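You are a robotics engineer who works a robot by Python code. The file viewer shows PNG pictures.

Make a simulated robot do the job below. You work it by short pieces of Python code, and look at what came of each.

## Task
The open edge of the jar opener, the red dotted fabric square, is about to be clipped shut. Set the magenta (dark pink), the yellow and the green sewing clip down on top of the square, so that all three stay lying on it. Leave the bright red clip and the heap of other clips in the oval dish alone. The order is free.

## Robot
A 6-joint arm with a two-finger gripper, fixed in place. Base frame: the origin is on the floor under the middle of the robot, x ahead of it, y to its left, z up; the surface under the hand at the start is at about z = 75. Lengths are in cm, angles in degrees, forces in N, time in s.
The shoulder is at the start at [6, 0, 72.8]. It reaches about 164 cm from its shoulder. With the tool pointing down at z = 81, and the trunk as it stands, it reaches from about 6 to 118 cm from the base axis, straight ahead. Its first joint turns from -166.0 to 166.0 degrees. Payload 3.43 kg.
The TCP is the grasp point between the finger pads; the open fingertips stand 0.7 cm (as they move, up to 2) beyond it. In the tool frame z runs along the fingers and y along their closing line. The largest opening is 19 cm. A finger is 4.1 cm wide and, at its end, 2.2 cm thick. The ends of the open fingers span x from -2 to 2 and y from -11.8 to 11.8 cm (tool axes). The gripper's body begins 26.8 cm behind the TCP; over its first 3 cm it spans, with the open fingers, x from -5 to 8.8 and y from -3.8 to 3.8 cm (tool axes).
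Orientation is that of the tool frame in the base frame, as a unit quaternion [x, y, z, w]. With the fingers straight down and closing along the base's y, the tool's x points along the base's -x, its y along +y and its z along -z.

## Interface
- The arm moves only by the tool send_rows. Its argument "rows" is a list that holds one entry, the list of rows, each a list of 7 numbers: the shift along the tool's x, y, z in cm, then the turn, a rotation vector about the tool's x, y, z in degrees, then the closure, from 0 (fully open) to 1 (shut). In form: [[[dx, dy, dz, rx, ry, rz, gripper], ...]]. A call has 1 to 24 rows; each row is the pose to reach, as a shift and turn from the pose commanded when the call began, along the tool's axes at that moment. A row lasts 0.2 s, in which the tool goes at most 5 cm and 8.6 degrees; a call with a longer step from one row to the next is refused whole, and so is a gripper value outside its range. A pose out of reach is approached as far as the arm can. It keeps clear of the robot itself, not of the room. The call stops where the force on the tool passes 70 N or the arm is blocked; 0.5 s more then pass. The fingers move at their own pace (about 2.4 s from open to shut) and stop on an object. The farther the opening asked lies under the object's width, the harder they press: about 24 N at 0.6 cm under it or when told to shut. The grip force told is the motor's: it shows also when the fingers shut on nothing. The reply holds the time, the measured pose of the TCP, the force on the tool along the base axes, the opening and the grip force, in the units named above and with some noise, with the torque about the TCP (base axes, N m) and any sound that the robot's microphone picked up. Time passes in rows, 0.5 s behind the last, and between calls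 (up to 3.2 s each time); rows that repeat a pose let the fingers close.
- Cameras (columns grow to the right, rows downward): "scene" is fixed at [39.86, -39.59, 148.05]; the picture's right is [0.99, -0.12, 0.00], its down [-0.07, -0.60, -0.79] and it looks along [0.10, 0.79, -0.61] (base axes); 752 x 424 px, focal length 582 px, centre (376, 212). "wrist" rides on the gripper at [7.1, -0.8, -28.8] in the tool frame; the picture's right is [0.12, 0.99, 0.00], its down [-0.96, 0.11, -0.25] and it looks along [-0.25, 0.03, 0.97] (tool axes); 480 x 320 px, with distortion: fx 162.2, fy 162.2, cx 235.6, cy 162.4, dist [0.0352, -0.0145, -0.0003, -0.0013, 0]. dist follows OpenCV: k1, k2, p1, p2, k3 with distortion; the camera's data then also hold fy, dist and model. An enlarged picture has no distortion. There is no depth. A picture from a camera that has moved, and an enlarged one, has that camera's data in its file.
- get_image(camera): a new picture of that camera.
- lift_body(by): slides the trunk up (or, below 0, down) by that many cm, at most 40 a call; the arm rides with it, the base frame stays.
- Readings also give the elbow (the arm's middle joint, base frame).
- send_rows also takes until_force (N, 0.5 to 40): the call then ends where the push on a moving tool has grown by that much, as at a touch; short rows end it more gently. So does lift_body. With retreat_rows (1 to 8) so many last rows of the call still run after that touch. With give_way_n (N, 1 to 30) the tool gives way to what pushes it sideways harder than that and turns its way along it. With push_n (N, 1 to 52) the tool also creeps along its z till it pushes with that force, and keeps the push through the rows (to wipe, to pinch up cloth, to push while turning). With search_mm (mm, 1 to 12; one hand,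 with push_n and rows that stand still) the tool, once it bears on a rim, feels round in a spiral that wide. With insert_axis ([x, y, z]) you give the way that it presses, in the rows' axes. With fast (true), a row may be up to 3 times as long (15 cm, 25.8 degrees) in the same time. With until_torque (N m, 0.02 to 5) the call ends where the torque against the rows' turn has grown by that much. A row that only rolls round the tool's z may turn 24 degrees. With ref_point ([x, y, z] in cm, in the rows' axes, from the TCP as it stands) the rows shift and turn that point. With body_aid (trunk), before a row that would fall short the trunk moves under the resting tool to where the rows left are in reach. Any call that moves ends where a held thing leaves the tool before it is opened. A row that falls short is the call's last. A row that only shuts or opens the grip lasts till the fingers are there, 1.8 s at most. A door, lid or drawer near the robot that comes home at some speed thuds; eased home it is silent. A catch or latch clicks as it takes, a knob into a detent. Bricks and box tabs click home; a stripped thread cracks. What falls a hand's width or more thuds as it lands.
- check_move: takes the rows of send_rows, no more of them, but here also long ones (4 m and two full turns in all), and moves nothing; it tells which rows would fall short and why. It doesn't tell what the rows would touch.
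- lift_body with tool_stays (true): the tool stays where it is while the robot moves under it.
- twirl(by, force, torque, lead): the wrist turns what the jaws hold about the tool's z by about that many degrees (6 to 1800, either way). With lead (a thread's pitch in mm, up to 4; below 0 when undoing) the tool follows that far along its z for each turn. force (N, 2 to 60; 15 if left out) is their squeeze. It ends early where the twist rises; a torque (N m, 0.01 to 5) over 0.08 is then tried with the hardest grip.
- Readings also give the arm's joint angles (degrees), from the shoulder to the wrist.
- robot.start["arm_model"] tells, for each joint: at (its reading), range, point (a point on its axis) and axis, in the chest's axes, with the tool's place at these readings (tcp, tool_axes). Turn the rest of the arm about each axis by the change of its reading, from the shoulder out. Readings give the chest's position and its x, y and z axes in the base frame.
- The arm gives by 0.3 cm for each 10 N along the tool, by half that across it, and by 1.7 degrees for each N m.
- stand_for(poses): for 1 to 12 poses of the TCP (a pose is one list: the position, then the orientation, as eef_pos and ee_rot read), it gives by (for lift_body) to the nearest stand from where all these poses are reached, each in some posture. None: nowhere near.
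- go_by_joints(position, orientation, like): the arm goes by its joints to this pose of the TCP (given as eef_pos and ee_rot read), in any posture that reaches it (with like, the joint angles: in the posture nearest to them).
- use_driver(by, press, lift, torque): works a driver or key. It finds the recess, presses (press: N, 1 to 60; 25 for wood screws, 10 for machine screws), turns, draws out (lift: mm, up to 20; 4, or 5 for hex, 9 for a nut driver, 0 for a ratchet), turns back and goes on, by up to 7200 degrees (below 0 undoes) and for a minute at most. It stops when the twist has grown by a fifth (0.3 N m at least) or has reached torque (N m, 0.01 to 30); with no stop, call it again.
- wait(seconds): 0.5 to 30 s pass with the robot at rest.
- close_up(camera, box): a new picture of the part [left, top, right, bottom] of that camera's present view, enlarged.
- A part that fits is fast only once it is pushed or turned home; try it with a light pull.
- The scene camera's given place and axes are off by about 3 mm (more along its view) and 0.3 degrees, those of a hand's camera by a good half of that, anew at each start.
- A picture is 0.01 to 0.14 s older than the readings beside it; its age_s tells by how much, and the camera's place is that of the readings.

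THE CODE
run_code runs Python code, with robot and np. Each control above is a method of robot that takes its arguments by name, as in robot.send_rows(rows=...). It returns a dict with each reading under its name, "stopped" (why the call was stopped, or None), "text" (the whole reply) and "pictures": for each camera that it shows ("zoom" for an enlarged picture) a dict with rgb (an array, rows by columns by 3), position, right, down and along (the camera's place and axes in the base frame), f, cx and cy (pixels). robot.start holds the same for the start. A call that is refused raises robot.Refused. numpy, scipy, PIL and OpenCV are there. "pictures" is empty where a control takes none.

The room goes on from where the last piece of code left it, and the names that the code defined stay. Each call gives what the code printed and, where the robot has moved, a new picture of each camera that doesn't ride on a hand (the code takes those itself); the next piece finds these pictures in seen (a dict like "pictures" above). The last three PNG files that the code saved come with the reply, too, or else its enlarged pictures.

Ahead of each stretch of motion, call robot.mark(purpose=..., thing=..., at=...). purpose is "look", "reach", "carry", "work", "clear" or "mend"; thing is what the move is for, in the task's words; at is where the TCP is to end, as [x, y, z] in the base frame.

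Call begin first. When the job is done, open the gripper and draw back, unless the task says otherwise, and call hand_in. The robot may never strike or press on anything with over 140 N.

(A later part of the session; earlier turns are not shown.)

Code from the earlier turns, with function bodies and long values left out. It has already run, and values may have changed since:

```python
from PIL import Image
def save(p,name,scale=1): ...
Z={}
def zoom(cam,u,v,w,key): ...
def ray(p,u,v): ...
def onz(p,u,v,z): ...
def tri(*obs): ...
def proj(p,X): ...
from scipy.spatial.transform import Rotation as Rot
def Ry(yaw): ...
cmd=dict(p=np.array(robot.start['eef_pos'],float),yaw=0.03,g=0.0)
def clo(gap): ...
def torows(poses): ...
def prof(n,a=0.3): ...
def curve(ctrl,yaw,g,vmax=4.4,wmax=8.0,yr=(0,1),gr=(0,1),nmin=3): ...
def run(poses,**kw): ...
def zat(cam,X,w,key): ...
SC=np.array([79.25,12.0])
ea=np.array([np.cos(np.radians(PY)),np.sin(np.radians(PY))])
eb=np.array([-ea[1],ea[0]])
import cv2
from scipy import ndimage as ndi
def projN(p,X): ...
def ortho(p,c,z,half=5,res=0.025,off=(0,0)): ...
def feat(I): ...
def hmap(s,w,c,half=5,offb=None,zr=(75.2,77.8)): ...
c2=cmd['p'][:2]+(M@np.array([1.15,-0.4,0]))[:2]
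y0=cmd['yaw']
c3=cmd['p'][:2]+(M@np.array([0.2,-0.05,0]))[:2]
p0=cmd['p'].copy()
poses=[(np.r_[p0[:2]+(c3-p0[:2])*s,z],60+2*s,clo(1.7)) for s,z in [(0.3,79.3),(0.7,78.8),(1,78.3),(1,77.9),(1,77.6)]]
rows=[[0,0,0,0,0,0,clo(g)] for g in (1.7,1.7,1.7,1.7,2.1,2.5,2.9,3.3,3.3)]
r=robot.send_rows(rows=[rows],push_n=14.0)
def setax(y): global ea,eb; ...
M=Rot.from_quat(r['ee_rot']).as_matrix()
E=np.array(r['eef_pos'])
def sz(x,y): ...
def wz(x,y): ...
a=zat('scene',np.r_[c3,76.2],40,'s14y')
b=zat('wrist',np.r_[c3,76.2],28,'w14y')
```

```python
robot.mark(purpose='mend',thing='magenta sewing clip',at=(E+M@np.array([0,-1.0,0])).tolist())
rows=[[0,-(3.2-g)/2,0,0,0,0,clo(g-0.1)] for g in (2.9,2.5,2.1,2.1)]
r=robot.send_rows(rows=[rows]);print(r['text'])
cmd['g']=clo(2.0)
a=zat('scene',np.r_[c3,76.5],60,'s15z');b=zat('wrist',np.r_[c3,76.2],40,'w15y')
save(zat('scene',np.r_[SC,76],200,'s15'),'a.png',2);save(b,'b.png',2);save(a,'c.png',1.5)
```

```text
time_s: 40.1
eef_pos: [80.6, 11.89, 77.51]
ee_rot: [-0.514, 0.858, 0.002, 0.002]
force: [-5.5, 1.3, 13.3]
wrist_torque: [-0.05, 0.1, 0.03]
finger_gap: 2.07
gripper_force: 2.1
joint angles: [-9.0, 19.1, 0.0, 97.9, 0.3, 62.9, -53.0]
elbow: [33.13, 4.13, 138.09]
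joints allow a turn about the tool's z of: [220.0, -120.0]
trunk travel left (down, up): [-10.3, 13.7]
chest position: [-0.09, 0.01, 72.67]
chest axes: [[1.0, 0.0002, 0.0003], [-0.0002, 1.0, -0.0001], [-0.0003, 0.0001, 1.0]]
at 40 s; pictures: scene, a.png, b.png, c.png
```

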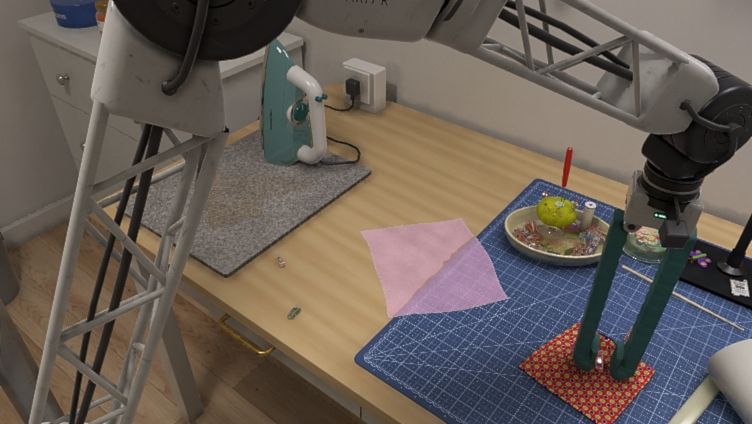

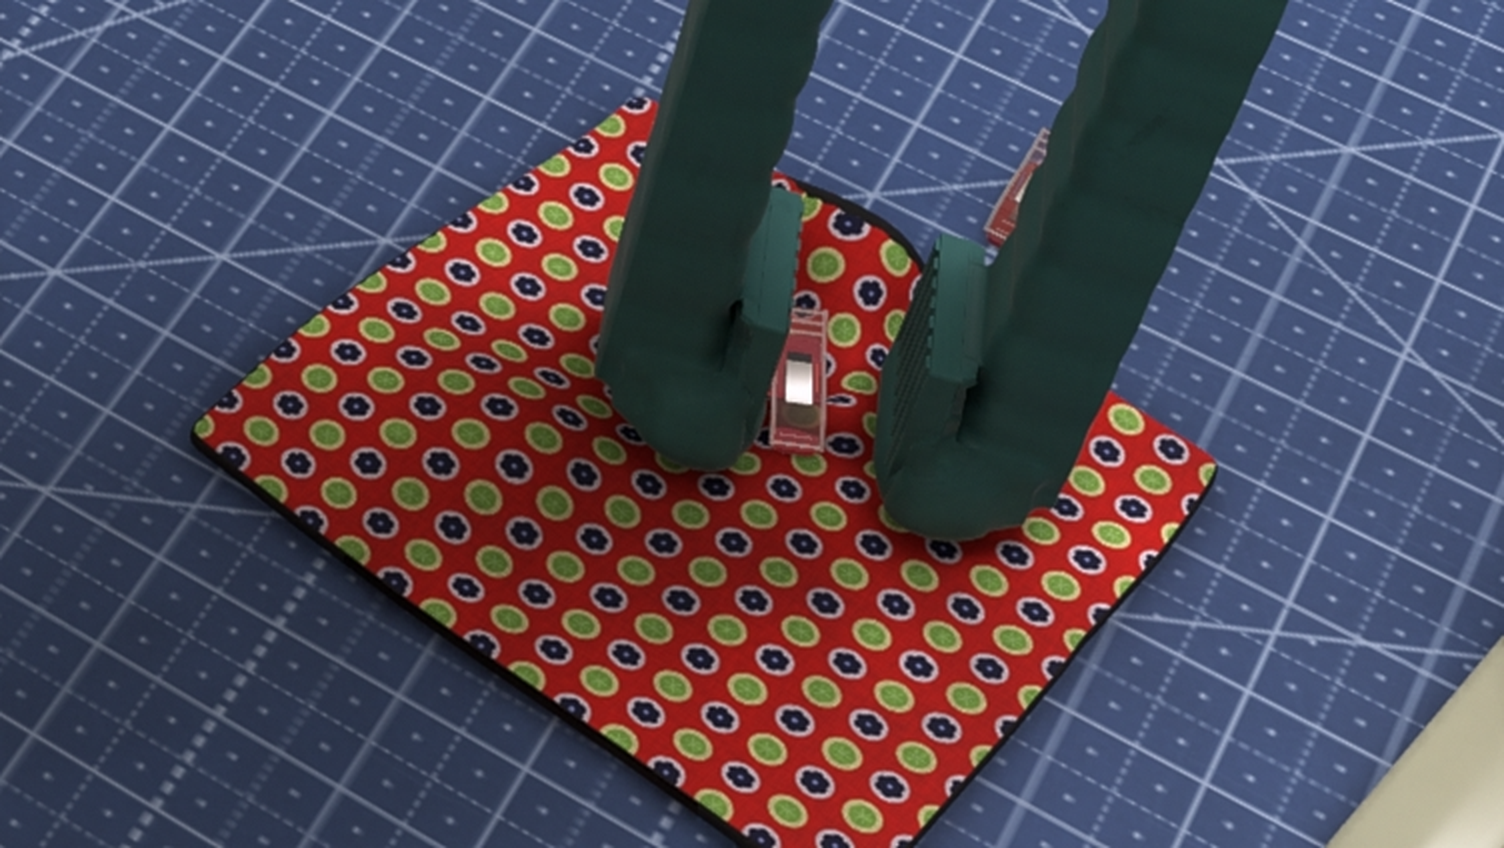

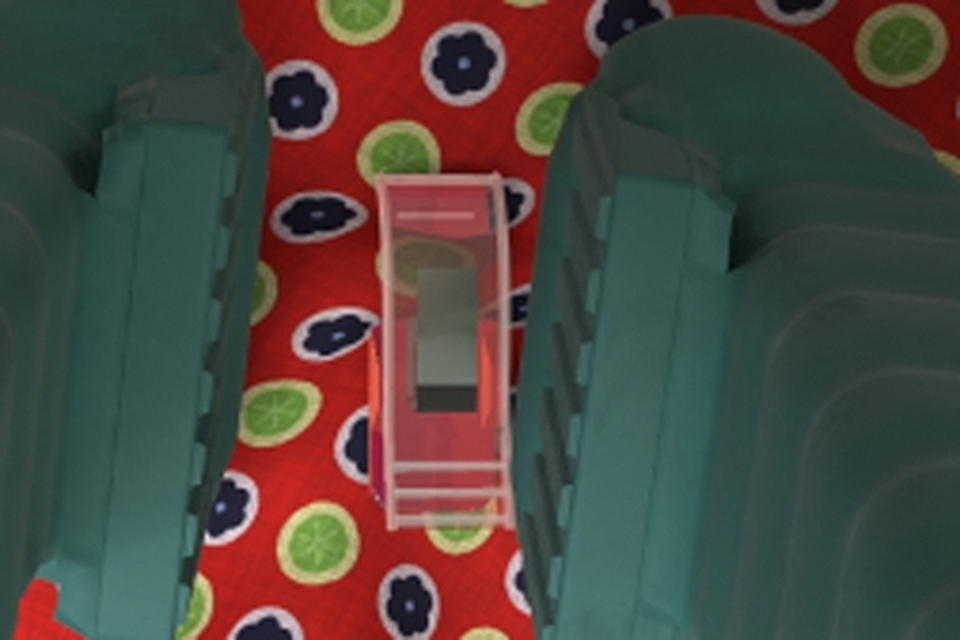

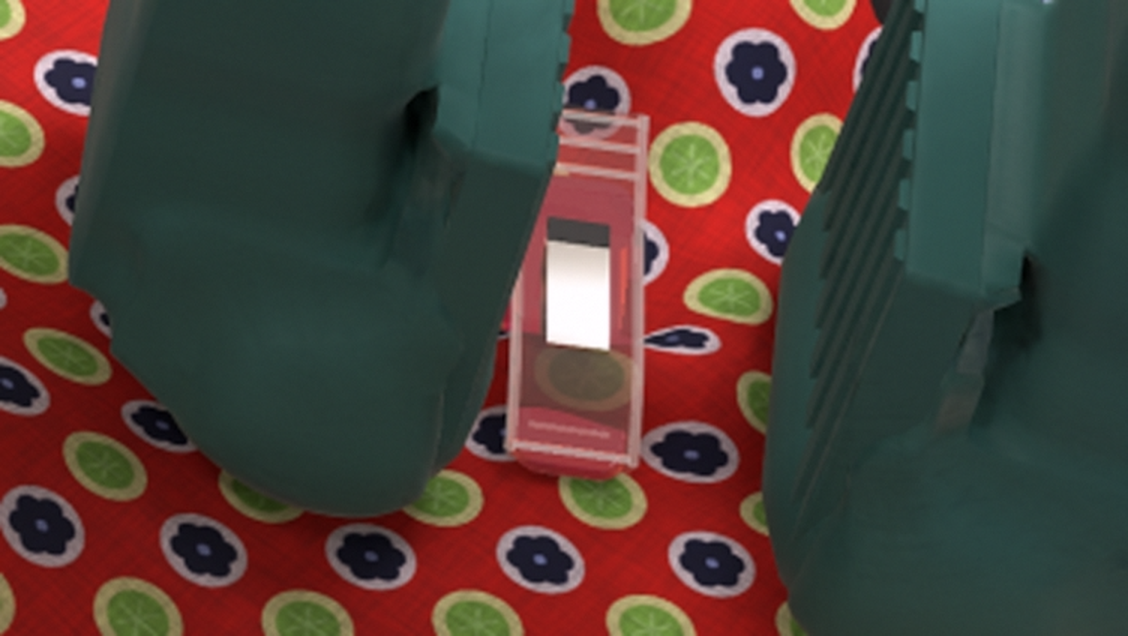

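```python
rows=[[0,0,0,-1.2,0,0,clo(2.0)]]+[[0,-(2.07-g)/2,0,-2.5,0,0,clo(g-0.1)] for g in (1.75,1.4,1.05,1.05)]
r=robot.send_rows(rows=[rows],ref_point=[0,-1.8,2.0]);print(r['text'])
cmd['g']=clo(0.95)
a=zat('scene',np.r_[c3,76.5],60,'s16z');b=zat('wrist',np.r_[c3,76.2],40,'w16y')
save(zat('scene',np.r_[SC,76],200,'s16'),'a.png',2);save(b,'b.png',2);save(a,'c.png',1.5)
```

```text
time_s: 41.6
eef_pos: [81.16, 11.57, 77.48]
ee_rot: [-0.515, 0.857, 0.016, -0.01]
force: [0.9, -2.1, 12.1]
wrist_torque: [-0.14, -0.22, -0.04]
finger_gap: 0.98
gripper_force: 2.5
joint angles: [-8.0, 20.5, 0.0, 95.6, 1.5, 65.6, -54.6]
elbow: [34.96, 4.01, 137.21]
joints allow a turn about the tool's z of: [220.0, -110.0]
trunk travel left (down, up): [-10.3, 13.7]
chest position: [-0.08, -0.0, 72.66]
chest axes: [[1.0, -0.0005, 0.0002], [0.0005, 1.0, 0.0], [-0.0002, 0.0, 1.0]]
at 42 s; pictures: scene, a.png, b.png, c.png
```

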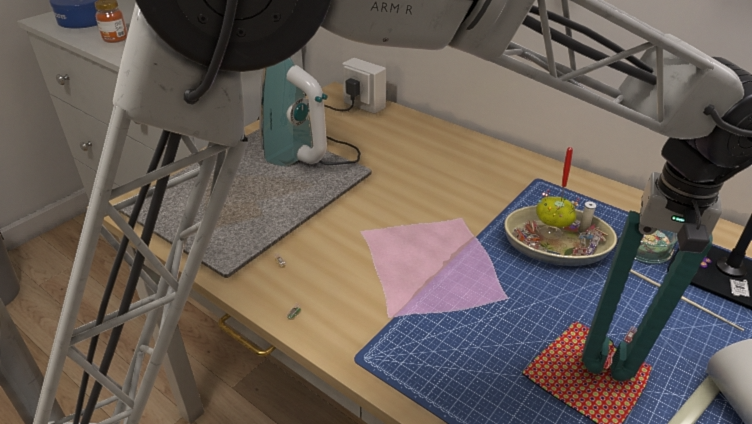

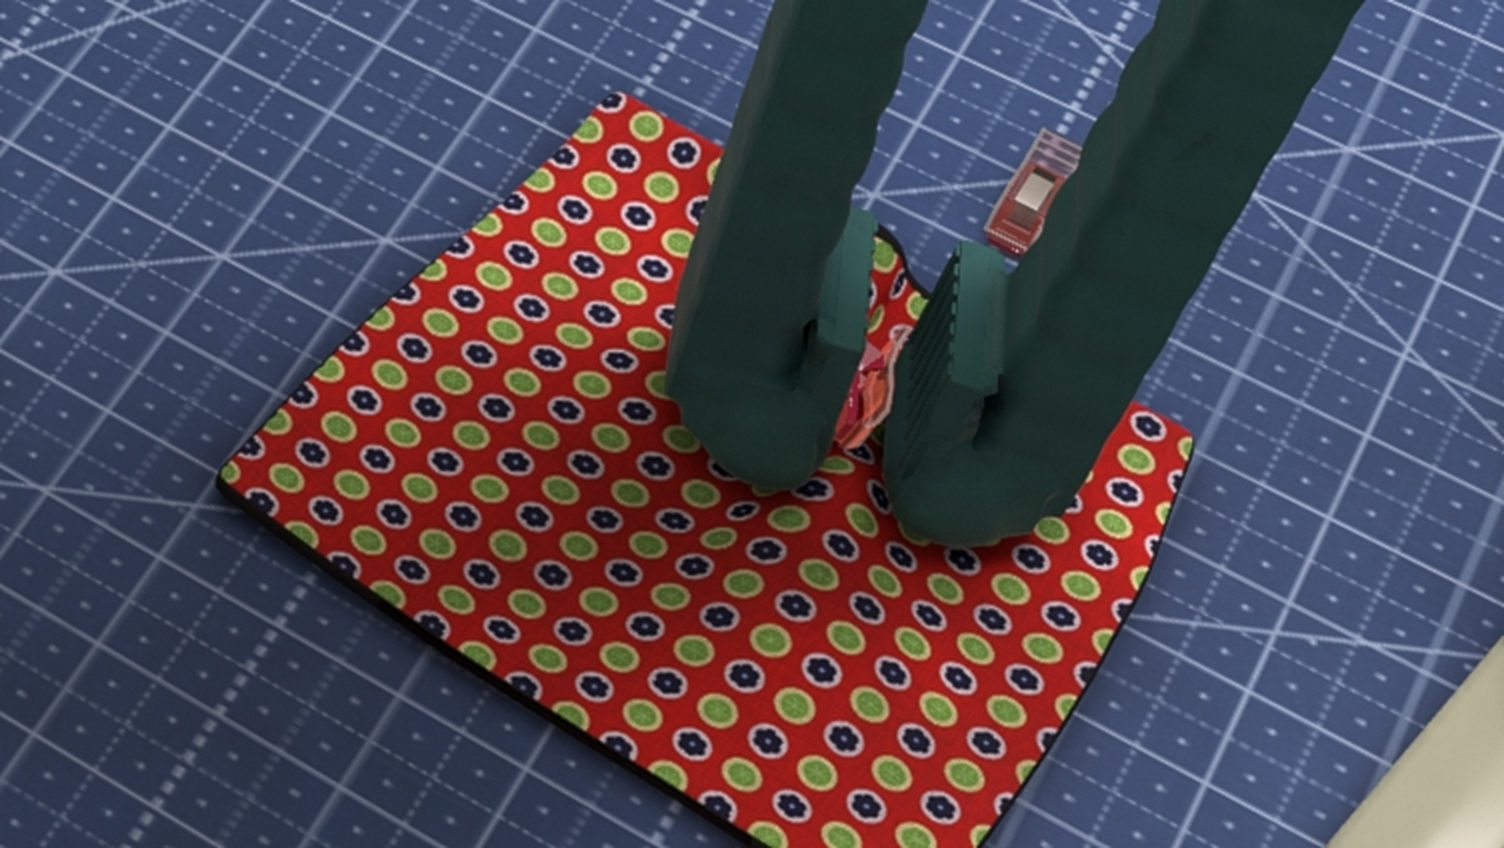

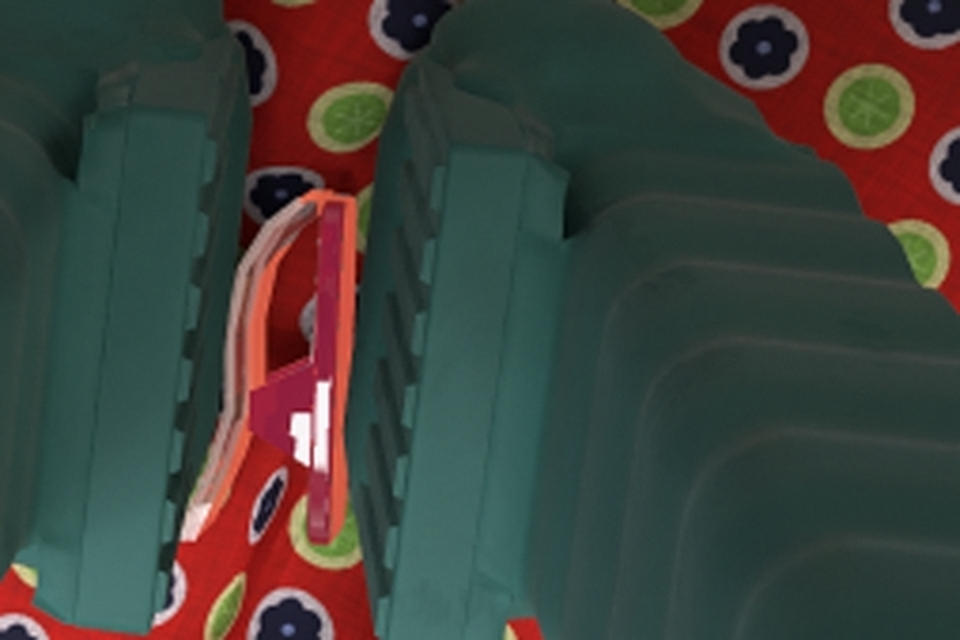

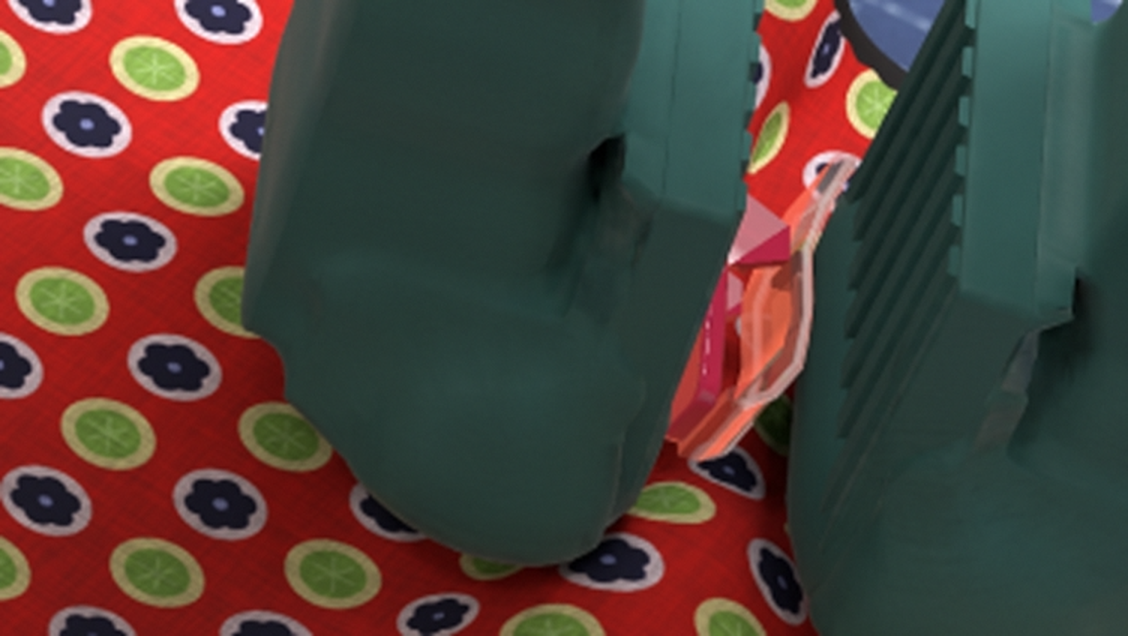

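```python
robot.mark(purpose='mend',thing='magenta sewing clip',at=[81.16,11.57,79.2])
g=clo(0.55)
rows=[[0,0,0,0,0,0,g],[0,0,-0.3,0,0,0,g],[0,0,-0.8,0.5,0,0,g],[0,0.04,-1.4,1.5,0,0,g],[0,0.08,-2.0,2.3,0,0,g],[0,0.1,-2.4,2.5,0,0,g]]
r=robot.send_rows(rows=[rows]);print(r['text'])
cmd['g']=g
E=np.array(r['eef_pos'])
a=zat('scene',E-[0,0,1.7],60,'s17z');b=zat('wrist',E-[0,0,1.5],40,'w17y')
save(zat('scene',np.r_[SC,76],200,'s17'),'a.png',2);save(b,'b.png',2);save(a,'c.png',1.5)
```

```text
time_s: 43.5
eef_pos: [81.23, 11.68, 79.59]
ee_rot: [-0.514, 0.858, 0.001, 0.0]
force: [-0.1, -0.3, -0.3]
wrist_torque: [-0.04, 0.0, -0.03]
finger_gap: 0.93
gripper_force: 0.0
joint angles: [-8.7, 19.1, 0.0, 95.6, 0.1, 65.4, -53.2]
elbow: [33.02, 4.35, 138.17]
joints allow a turn about the tool's z of: [220.0, -120.0]
trunk travel left (down, up): [-10.3, 13.7]
chest position: [-0.06, 0.01, 72.67]
chest axes: [[1.0, 0.0001, -0.0001], [-0.0001, 1.0, -0.0001], [0.0001, 0.0001, 1.0]]
at 44 s; pictures: scene, a.png, b.png, c.png
```

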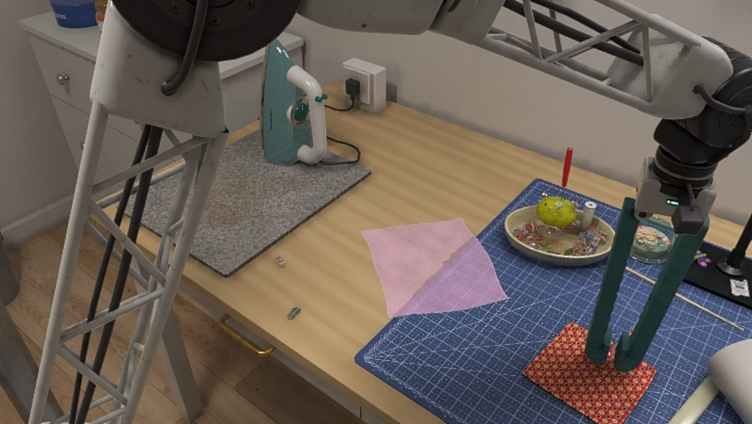

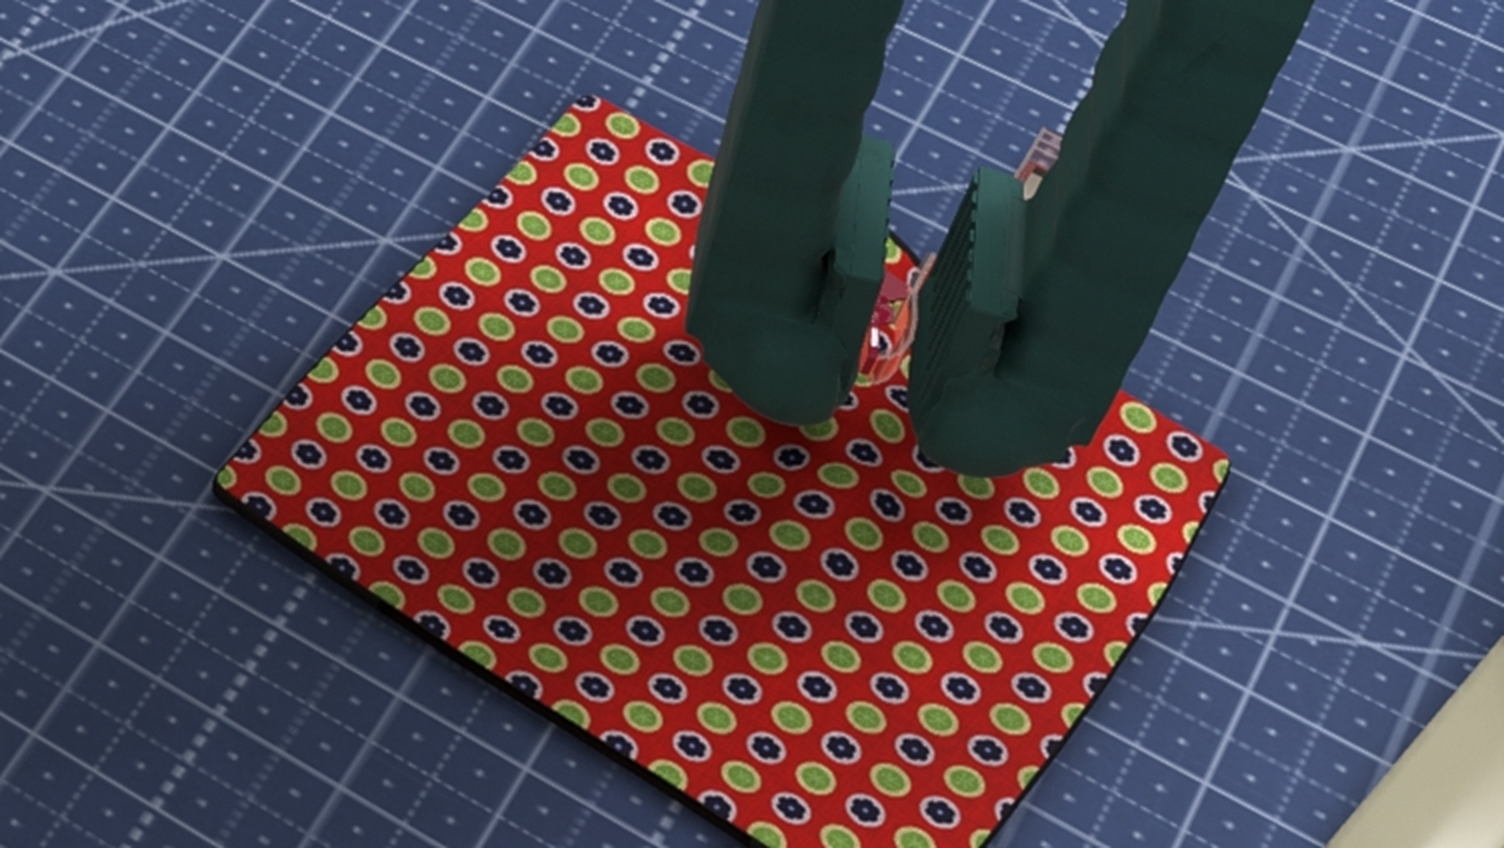

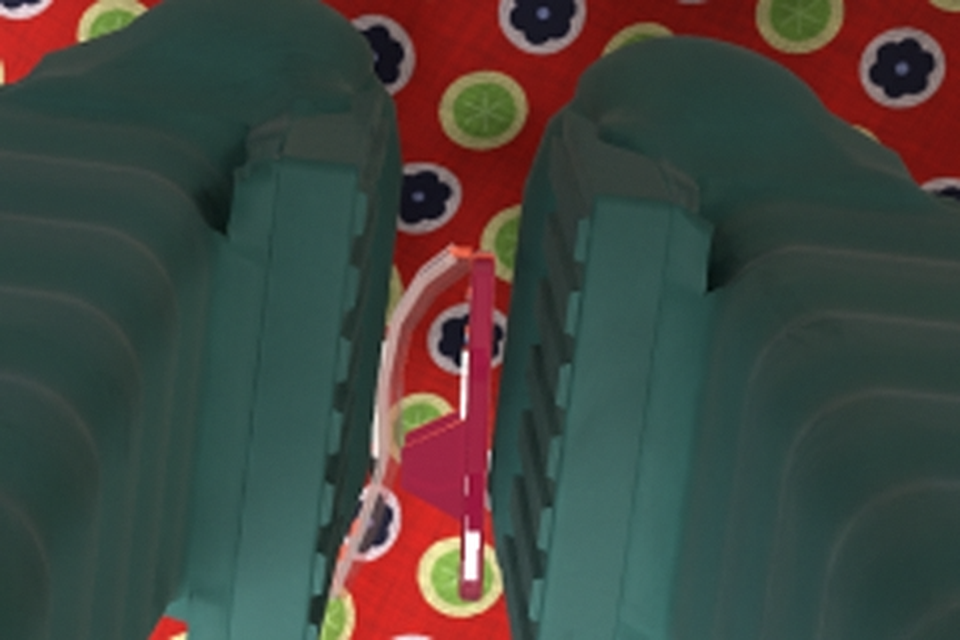

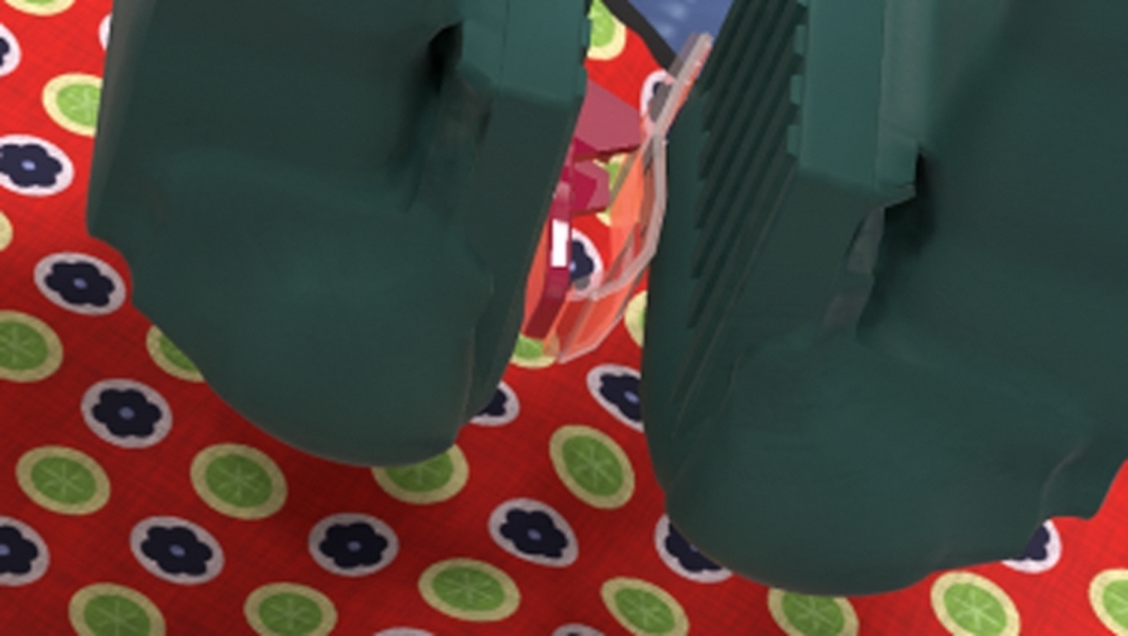

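```python
rr=robot.get_image(camera='wrist');print({k:v for k,v in rr.items() if k not in('pictures',)})
M=Rot.from_quat(r['ee_rot']).as_matrix();E=np.array(r['eef_pos'])
def sz(x,y): return (Z['s17z'],x/1.5,y/1.5)
def wz(x,y): return (Z['w17y'],x/2,y/2)
for n,a,b in [('nose top',(572,296),(452,247)),('rear lever top',(706,35),(336,596)),('base nose top',(557,298),(483,257)),('hinge',(645,140),(402,445)),('pad+',(580,100),(597,198)),('pad-',(800,165),(355,172)),('g',(592,466),(483,110)),('d',(620,395),(418,196))]:
    x,e=tri(sz(*a),wz(*b));print(n,b,x,'tool',M.T@(x-E),e[0])
setax(45)
s=zat('scene',np.r_[SC,76],200,'s18');w=zat('wrist',np.r_[SC,76],170,'w18')
H,O=hmap(s,w,SC,half=9,offb=0.2,zr=(75.0,77.6))
col=cv2.applyColorMap(np.clip((H-75.2)/1.6*255,0,255).astype(np.uint8),cv2.COLORMAP_TURBO)[...,::-1]
Image.fromarray(np.hstack([O.astype(np.uint8),col])).save('a.png')
print('b:',np.arange(6,-6.1,-1.5))
for a in np.arange(6,-7.1,-1.5):
    print(a,np.array([H[int((9-a)/0.025),int((9-b)/0.025)] for b in np.arange(6,-6.1,-1.5)]))
a=zat('scene',E-[0,0,1.2],44,'s18y');b=zat('wrist',E-[0,0,1.2],30,'w18y')
Image.fromarray(np.hstack([np.asarray(Image.fromarray(a['rgb'][:,126:626]).resize((944,800),Image.LANCZOS)),np.asarray(Image.fromarray(b['rgb'][:,80:400]).resize((800,800),Image.LANCZOS))])).save('b.png')
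```

```text
{'stopped': None, 'text': 'taken', 'taken': ''}
nose top (452, 247) [81.01 11.05 78.8 ] tool [ 0.66 -0.1   0.79] 0.223
rear lever top (336, 596) [82.91 13.19 79.19] tool [-2.12 -0.77  0.4 ] 0.127
base nose top (483, 257) [80.88 11.18 78.71] tool [0.61 0.07 0.88] 0.14
hinge (402, 445) [81.97 12.24 79.17] tool [-0.85 -0.39  0.42] 0.135
pad+ (597, 198) [79.74 10.32 82.28] tool [ 1.89  0.68 -2.69] 0.127
pad- (355, 172) [81.2   9.58 82.2 ] tool [ 1.86 -0.96 -2.62] 0.153
g (483, 110) [80.6  10.05 78.24] tool [ 1.73 -0.22  1.35] 0.026
d (418, 196) [81.24 10.61 78.2 ] tool [ 0.94 -0.51  1.39] 0.108
b: [ 6.   4.5  3.   1.5  0.  -1.5 -3.  -4.5 -6. ]
6.0 [77.01 77.58 77.58 77.58 77.58 77.58 77.58 77.25 76.68]
4.5 [77.58 77.58 77.25 75.   77.46 76.92 75.   75.45 77.58]
3.0 [77.58 77.58 77.31 76.86 76.17 77.58 76.83 77.13 75.93]
1.5 [77.58 75.81 75.81 77.58 77.19 75.84 77.58 77.58 75.42]
0.0 [76.95 75.66 75.12 77.58 77.43 77.34 77.58 77.58 76.89]
-1.5 [75.78 75.81 76.92 76.92 76.98 76.92 75.81 76.89 76.86]
-3.0 [75.72 75.66 75.72 75.6  76.83 77.07 77.01 76.89 76.86]
-4.5 [75.6  76.65 75.84 75.69 76.77 76.86 76.86 76.8  76.83]
-6.0 [75.87 75.72 75.75 76.8  76.77 76.74 76.8  76.8  76.83]
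at 44 s; pictures: a.png, b.png
```

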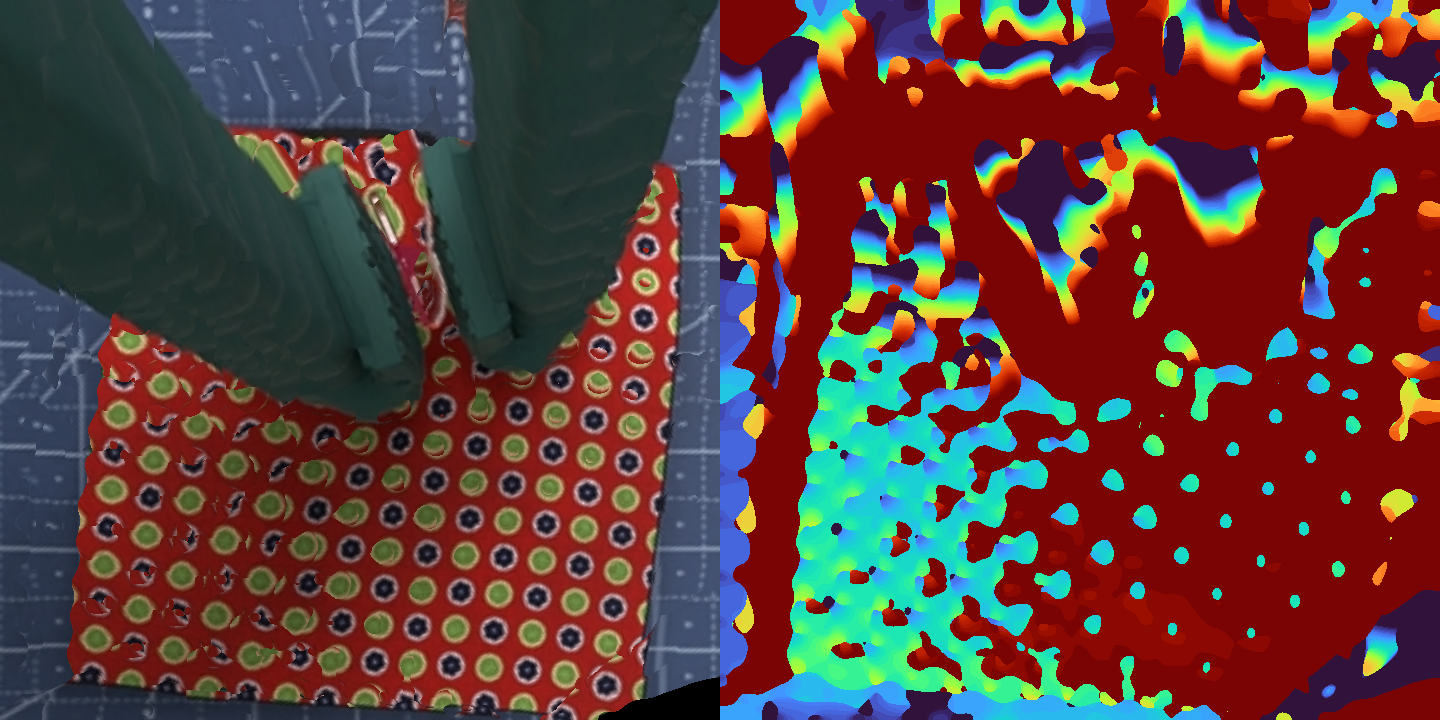

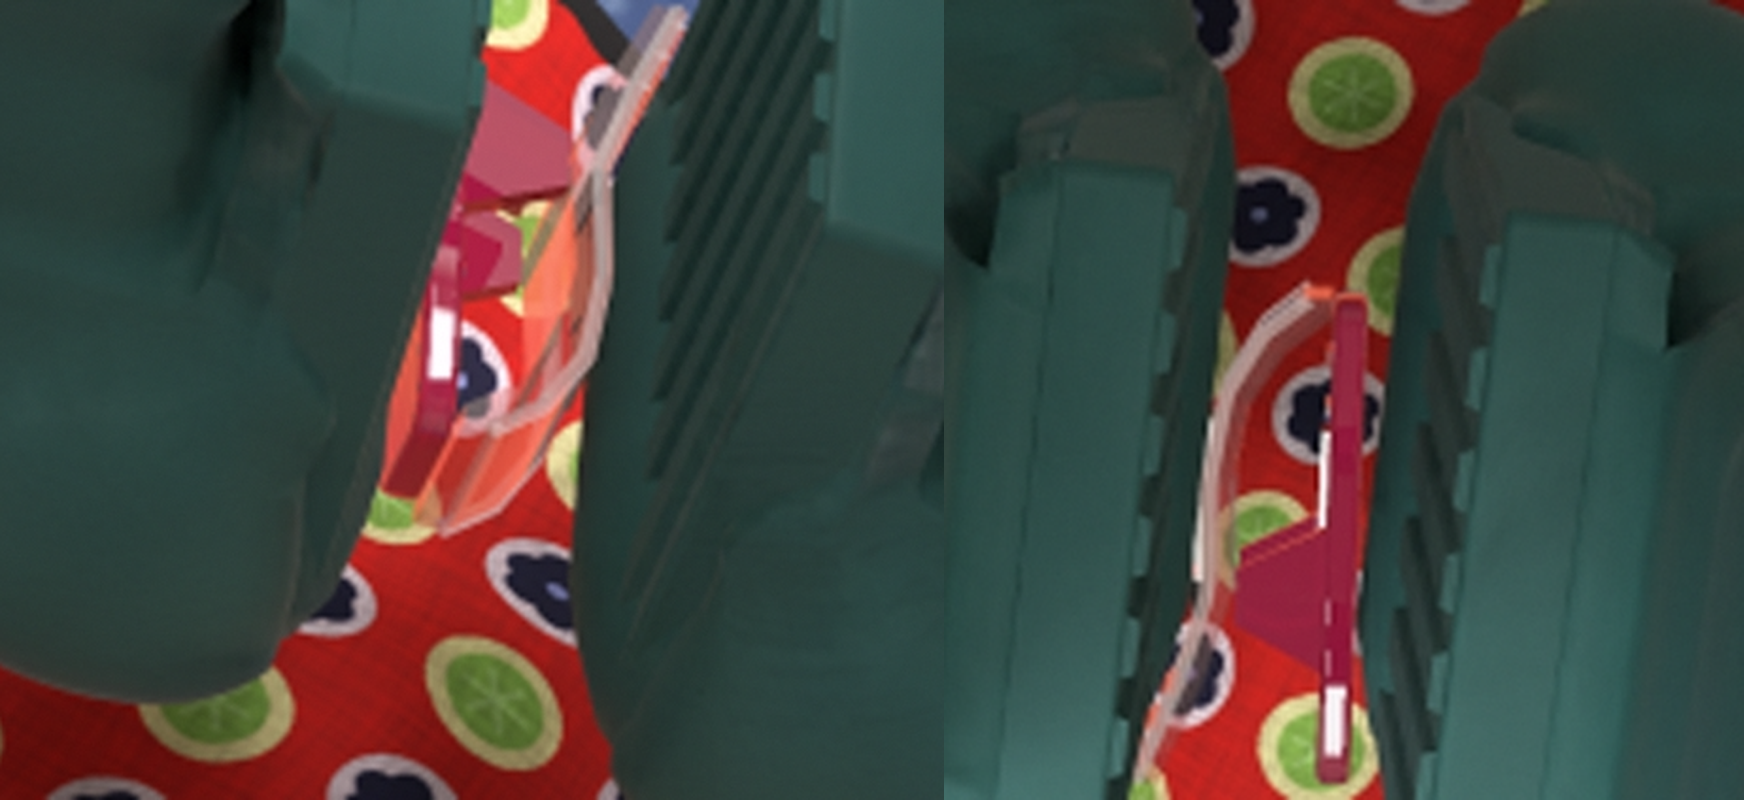

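```python
def hmap2(s,w,c,half=9,zr=(75.3,76.5)):
    zs=np.arange(*zr,0.04);res=0.05;out=[]
    obs=np.arange(0.1,0.66,0.06)
    for ob in obs:
        out.append([ndi.gaussian_filter(np.minimum(((feat(ortho(s,c,z,half,res,(0,ob/2)))-feat(ortho(w,c,z,half,res,(0,-ob/2))))**2).sum(2),0.6),8) for z in zs])
    out=np.array(out).min(0);return zs[out.argmin(0)],out.min(0)
H,Q=hmap2(s,w,SC)
col=cv2.applyColorMap(np.clip((H-75.3)/1.2*255,0,255).astype(np.uint8),cv2.COLORMAP_TURBO)[...,::-1].copy();col[Q>0.15]=0
O=ortho(s,SC,75.7,9,0.025)
Image.fromarray(np.hstack([O.astype(np.uint8),cv2.resize(col,(720,720))])).save('a.png')
print('b:',np.arange(6,-6.1,-1.5))
for a in np.arange(0,-7.1,-1):
    print(a,np.array([H[int((9-a)/0.05),int((9-b)/0.05)] for b in np.arange(6,-6.1,-1.5)]))
for c in [(215,485),(590,95),(1230,460)]: print(onz(Z['s17'],c[0]/2,c[1]/2,75.7))
```

```text
b: [ 6.   4.5  3.   1.5  0.  -1.5 -3.  -4.5 -6. ]
0.0 [75.78 75.66 75.62 76.5  76.5  75.86 75.82 75.62 75.62]
-1.0 [75.78 75.7  75.62 75.66 75.7  75.86 75.82 75.66 75.62]
-2.0 [75.78 75.7  75.66 75.66 75.66 75.78 75.78 75.66 75.66]
-3.0 [75.78 75.7  75.7  75.66 75.62 75.74 75.7  75.66 75.66]
-4.0 [75.78 75.7  75.7  75.7  75.62 75.66 75.7  75.66 75.7 ]
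-5.0 [75.78 75.7  75.7  75.66 75.66 75.62 75.66 75.7  75.7 ]
-6.0 [75.78 75.78 75.7  75.66 75.66 75.66 75.66 75.7  75.74]
-7.0 [75.82 75.78 75.74 75.7  75.74 75.7  75.7  75.7  76.5 ]
[68.15 12.08 75.7 ]
[79.54 21.06 75.7 ]
[88.56 10.22 75.7 ]
at 44 s; pictures: a.png
```

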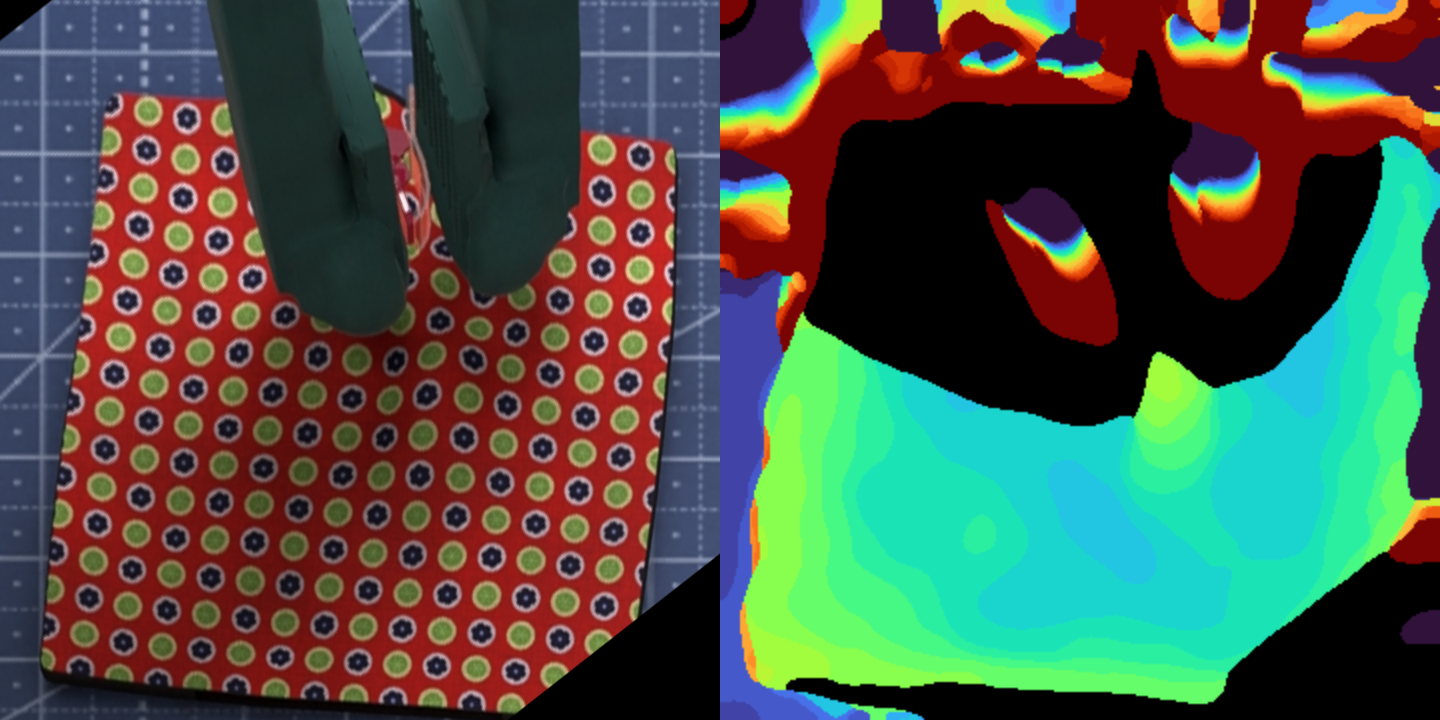

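```python
cmd.update(p=np.array([81.2,11.75,79.59]),yaw=62.0)
PL=dict(m=SC+1.4*ea+1.4*eb,y=SC-4.0*ea-2.8*eb,g=SC-3.9*ea+3.0*eb);print(PL)
t=np.r_[PL['m'],77.76]
robot.mark(purpose='carry',thing='magenta sewing clip',at=t.tolist())
poses=curve([t+[0,0,1.9],t],62.0,cmd['g'],nmin=6)
yv=Ry(62.0)[:,1]
poses+=[(t,62.0,cmd['g']),(t,62.0,clo(1.4)),(t+0.3*yv,62.0,clo(2.2)),(t+0.7*yv,62.0,clo(3.0))]
r=run(poses)
E=np.array(r['eef_pos'])
a=zat('scene',E-[0,0,1.5],60,'s19z');b=zat('wrist',E-[0,0,1.5],50,'w19y')
save(zat('scene',np.r_[SC,76],200,'s19'),'a.png',2);save(b,'b.png',2);save(a,'c.png',1.5)
```

```text
{'m': array([79.25, 13.98]), 'y': array([78.4 ,  7.19]), 'g': array([74.37, 11.36])}
rows 6 len 4.0 max step 1.1 0.0
time_s: 46.0
eef_pos: [78.61, 14.13, 77.53]
ee_rot: [-0.514, 0.858, 0.0, -0.001]
force: [0.8, -0.9, -0.2]
wrist_torque: [-0.04, -0.05, -0.06]
finger_gap: 2.95
gripper_force: 0.4
joint angles: [-11.1, 18.0, 0.0, 99.5, -0.1, 62.6, -50.8]
elbow: [31.68, 5.04, 138.63]
joints allow a turn about the tool's z of: [220.0, -120.0]
trunk travel left (down, up): [-10.3, 13.7]
chest position: [-0.07, 0.01, 72.67]
chest axes: [[1.0, 0.0, -0.0001], [0.0, 1.0, -0.0001], [0.0001, 0.0001, 1.0]]
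at 46 s; pictures: scene, a.png, b.png, c.png
```

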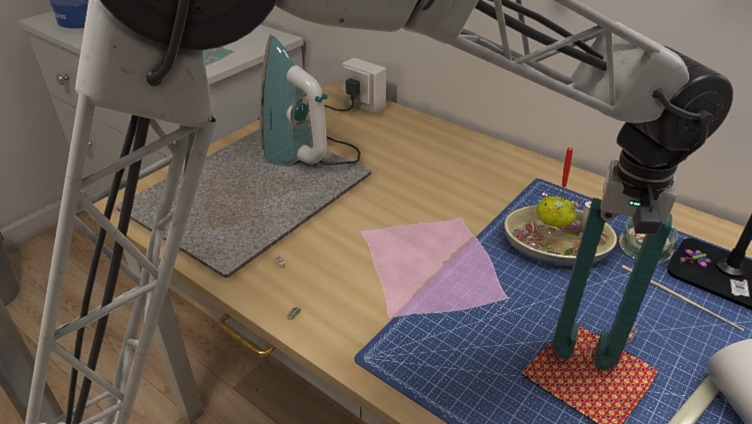

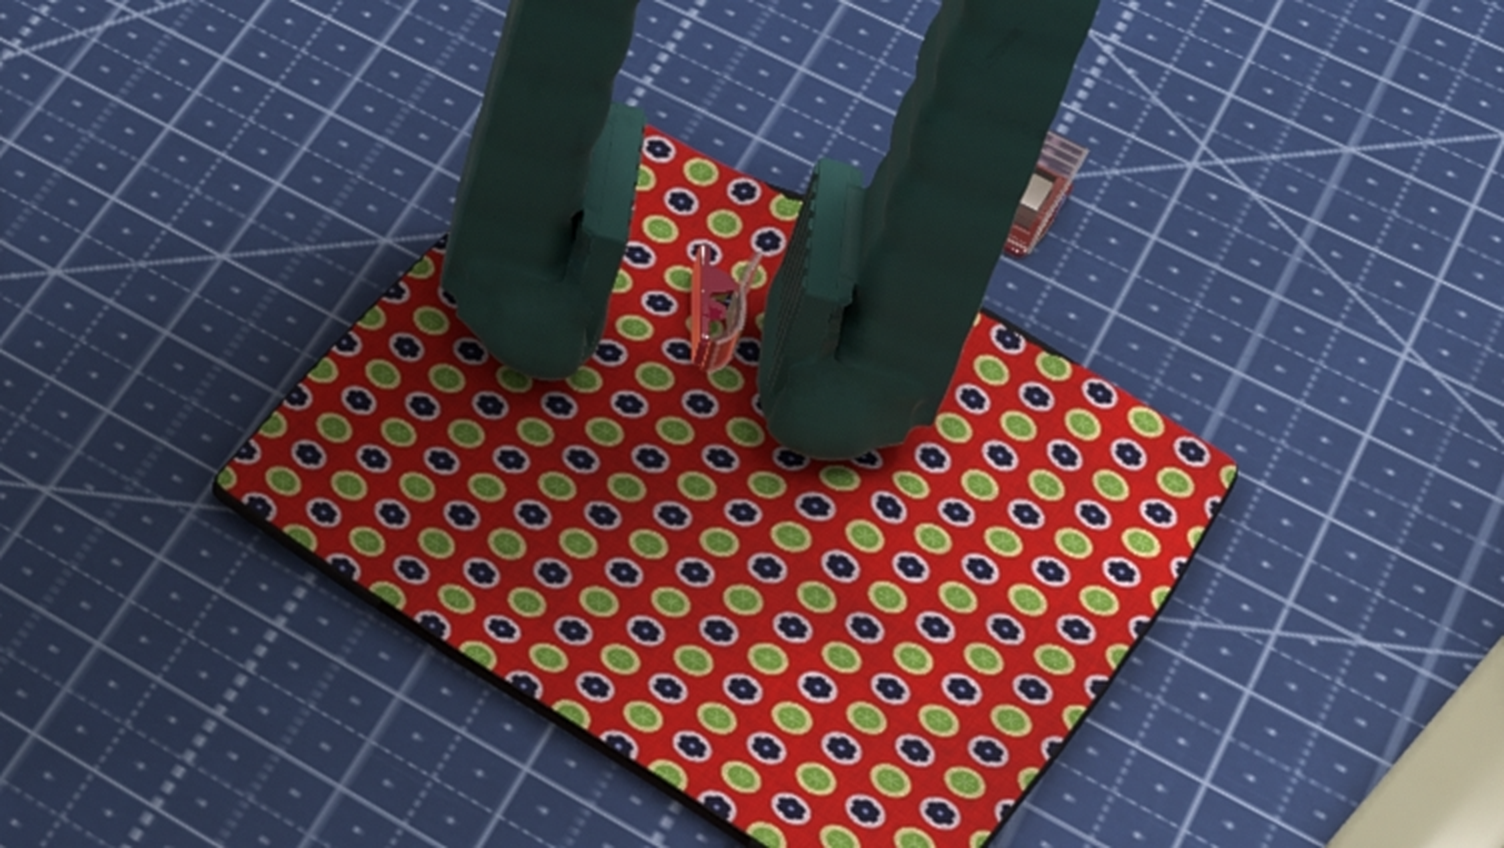

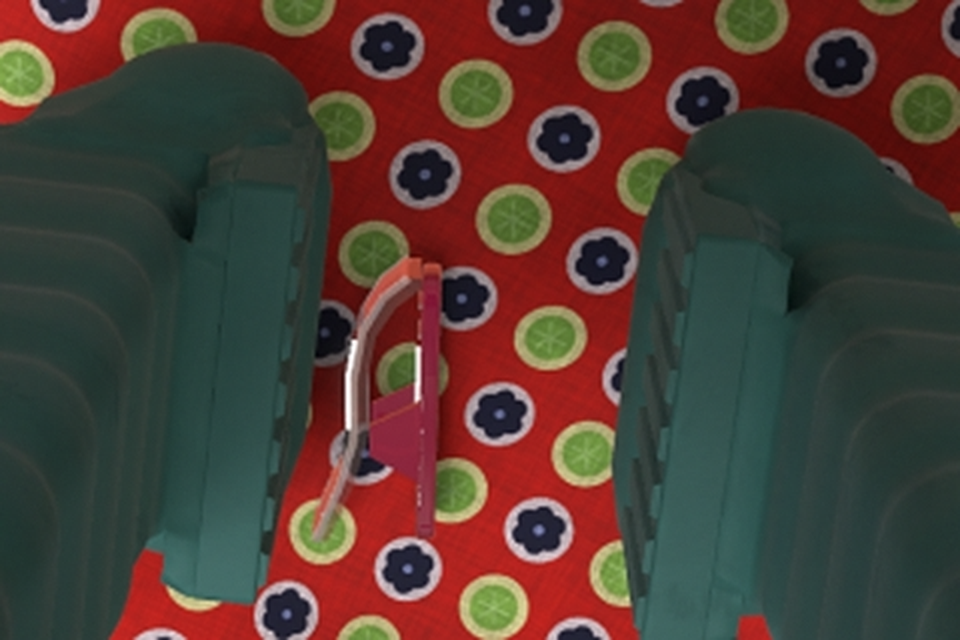

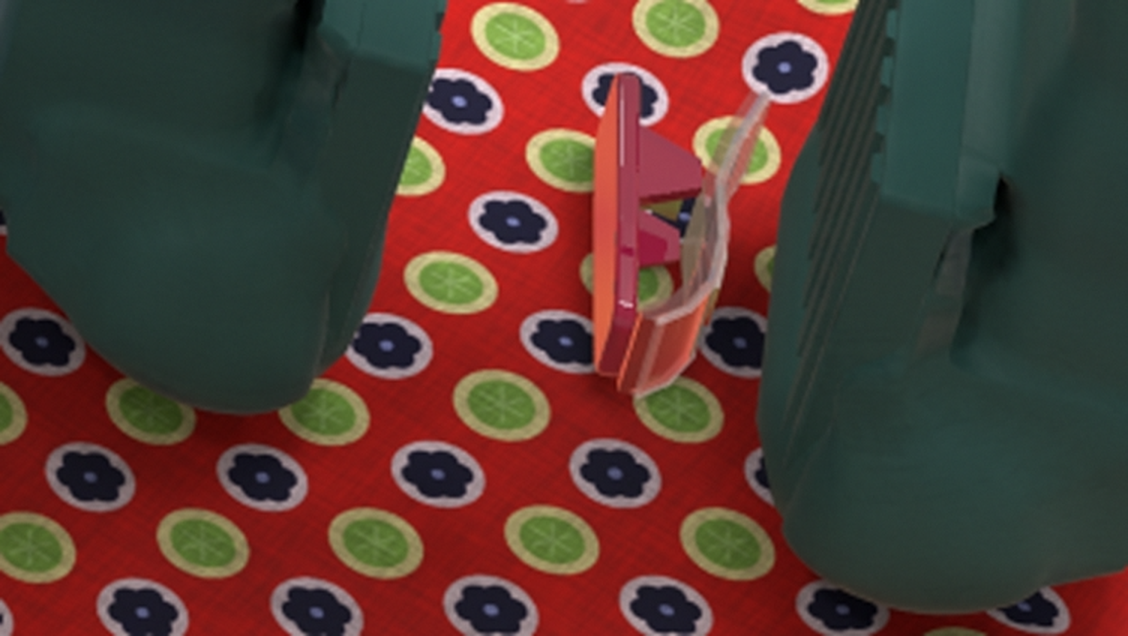

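```python
cmd['p'][2]=77.6
p0=cmd['p'].copy()
poses=[(p0+y*yv+[0,0,u],62.0,clo(3.0)) for y,u in [(0.2,0.2),(0.5,0.45),(0.8,0.67),(1.08,0.82),(1.28,0.95),(1.3,1.4),(1.3,2.2),(1.3,2.8)]]
robot.mark(purpose='mend',thing='magenta sewing clip',at=poses[-1][0].tolist())
r=run(poses)
X=np.r_[p0[:2]+0.6*yv[:2],76.3]
a=zat('scene',X,70,'s20z');b=zat('wrist',X,50,'w20y')
save(zat('scene',np.r_[SC,76],200,'s20'),'a.png',1.5);save(b,'b.png',2);save(a,'c.png',1.5)
```

```text
time_s: 48.1
eef_pos: [77.44, 14.76, 80.4]
ee_rot: [-0.514, 0.858, 0.001, -0.001]
force: [0.9, -0.7, 1.0]
wrist_torque: [-0.01, -0.01, -0.03]
finger_gap: 2.95
gripper_force: 0.1
joint angles: [-11.7, 16.4, 0.0, 98.6, 0.0, 65.1, -50.2]
elbow: [30.02, 4.83, 139.43]
joints allow a turn about the tool's z of: [220.0, -120.0]
trunk travel left (down, up): [-10.3, 13.7]
chest position: [-0.06, 0.01, 72.67]
chest axes: [[1.0, 0.0, -0.0001], [0.0, 1.0, -0.0001], [0.0001, 0.0001, 1.0]]
at 48 s; pictures: scene, a.png, b.png, c.png
```

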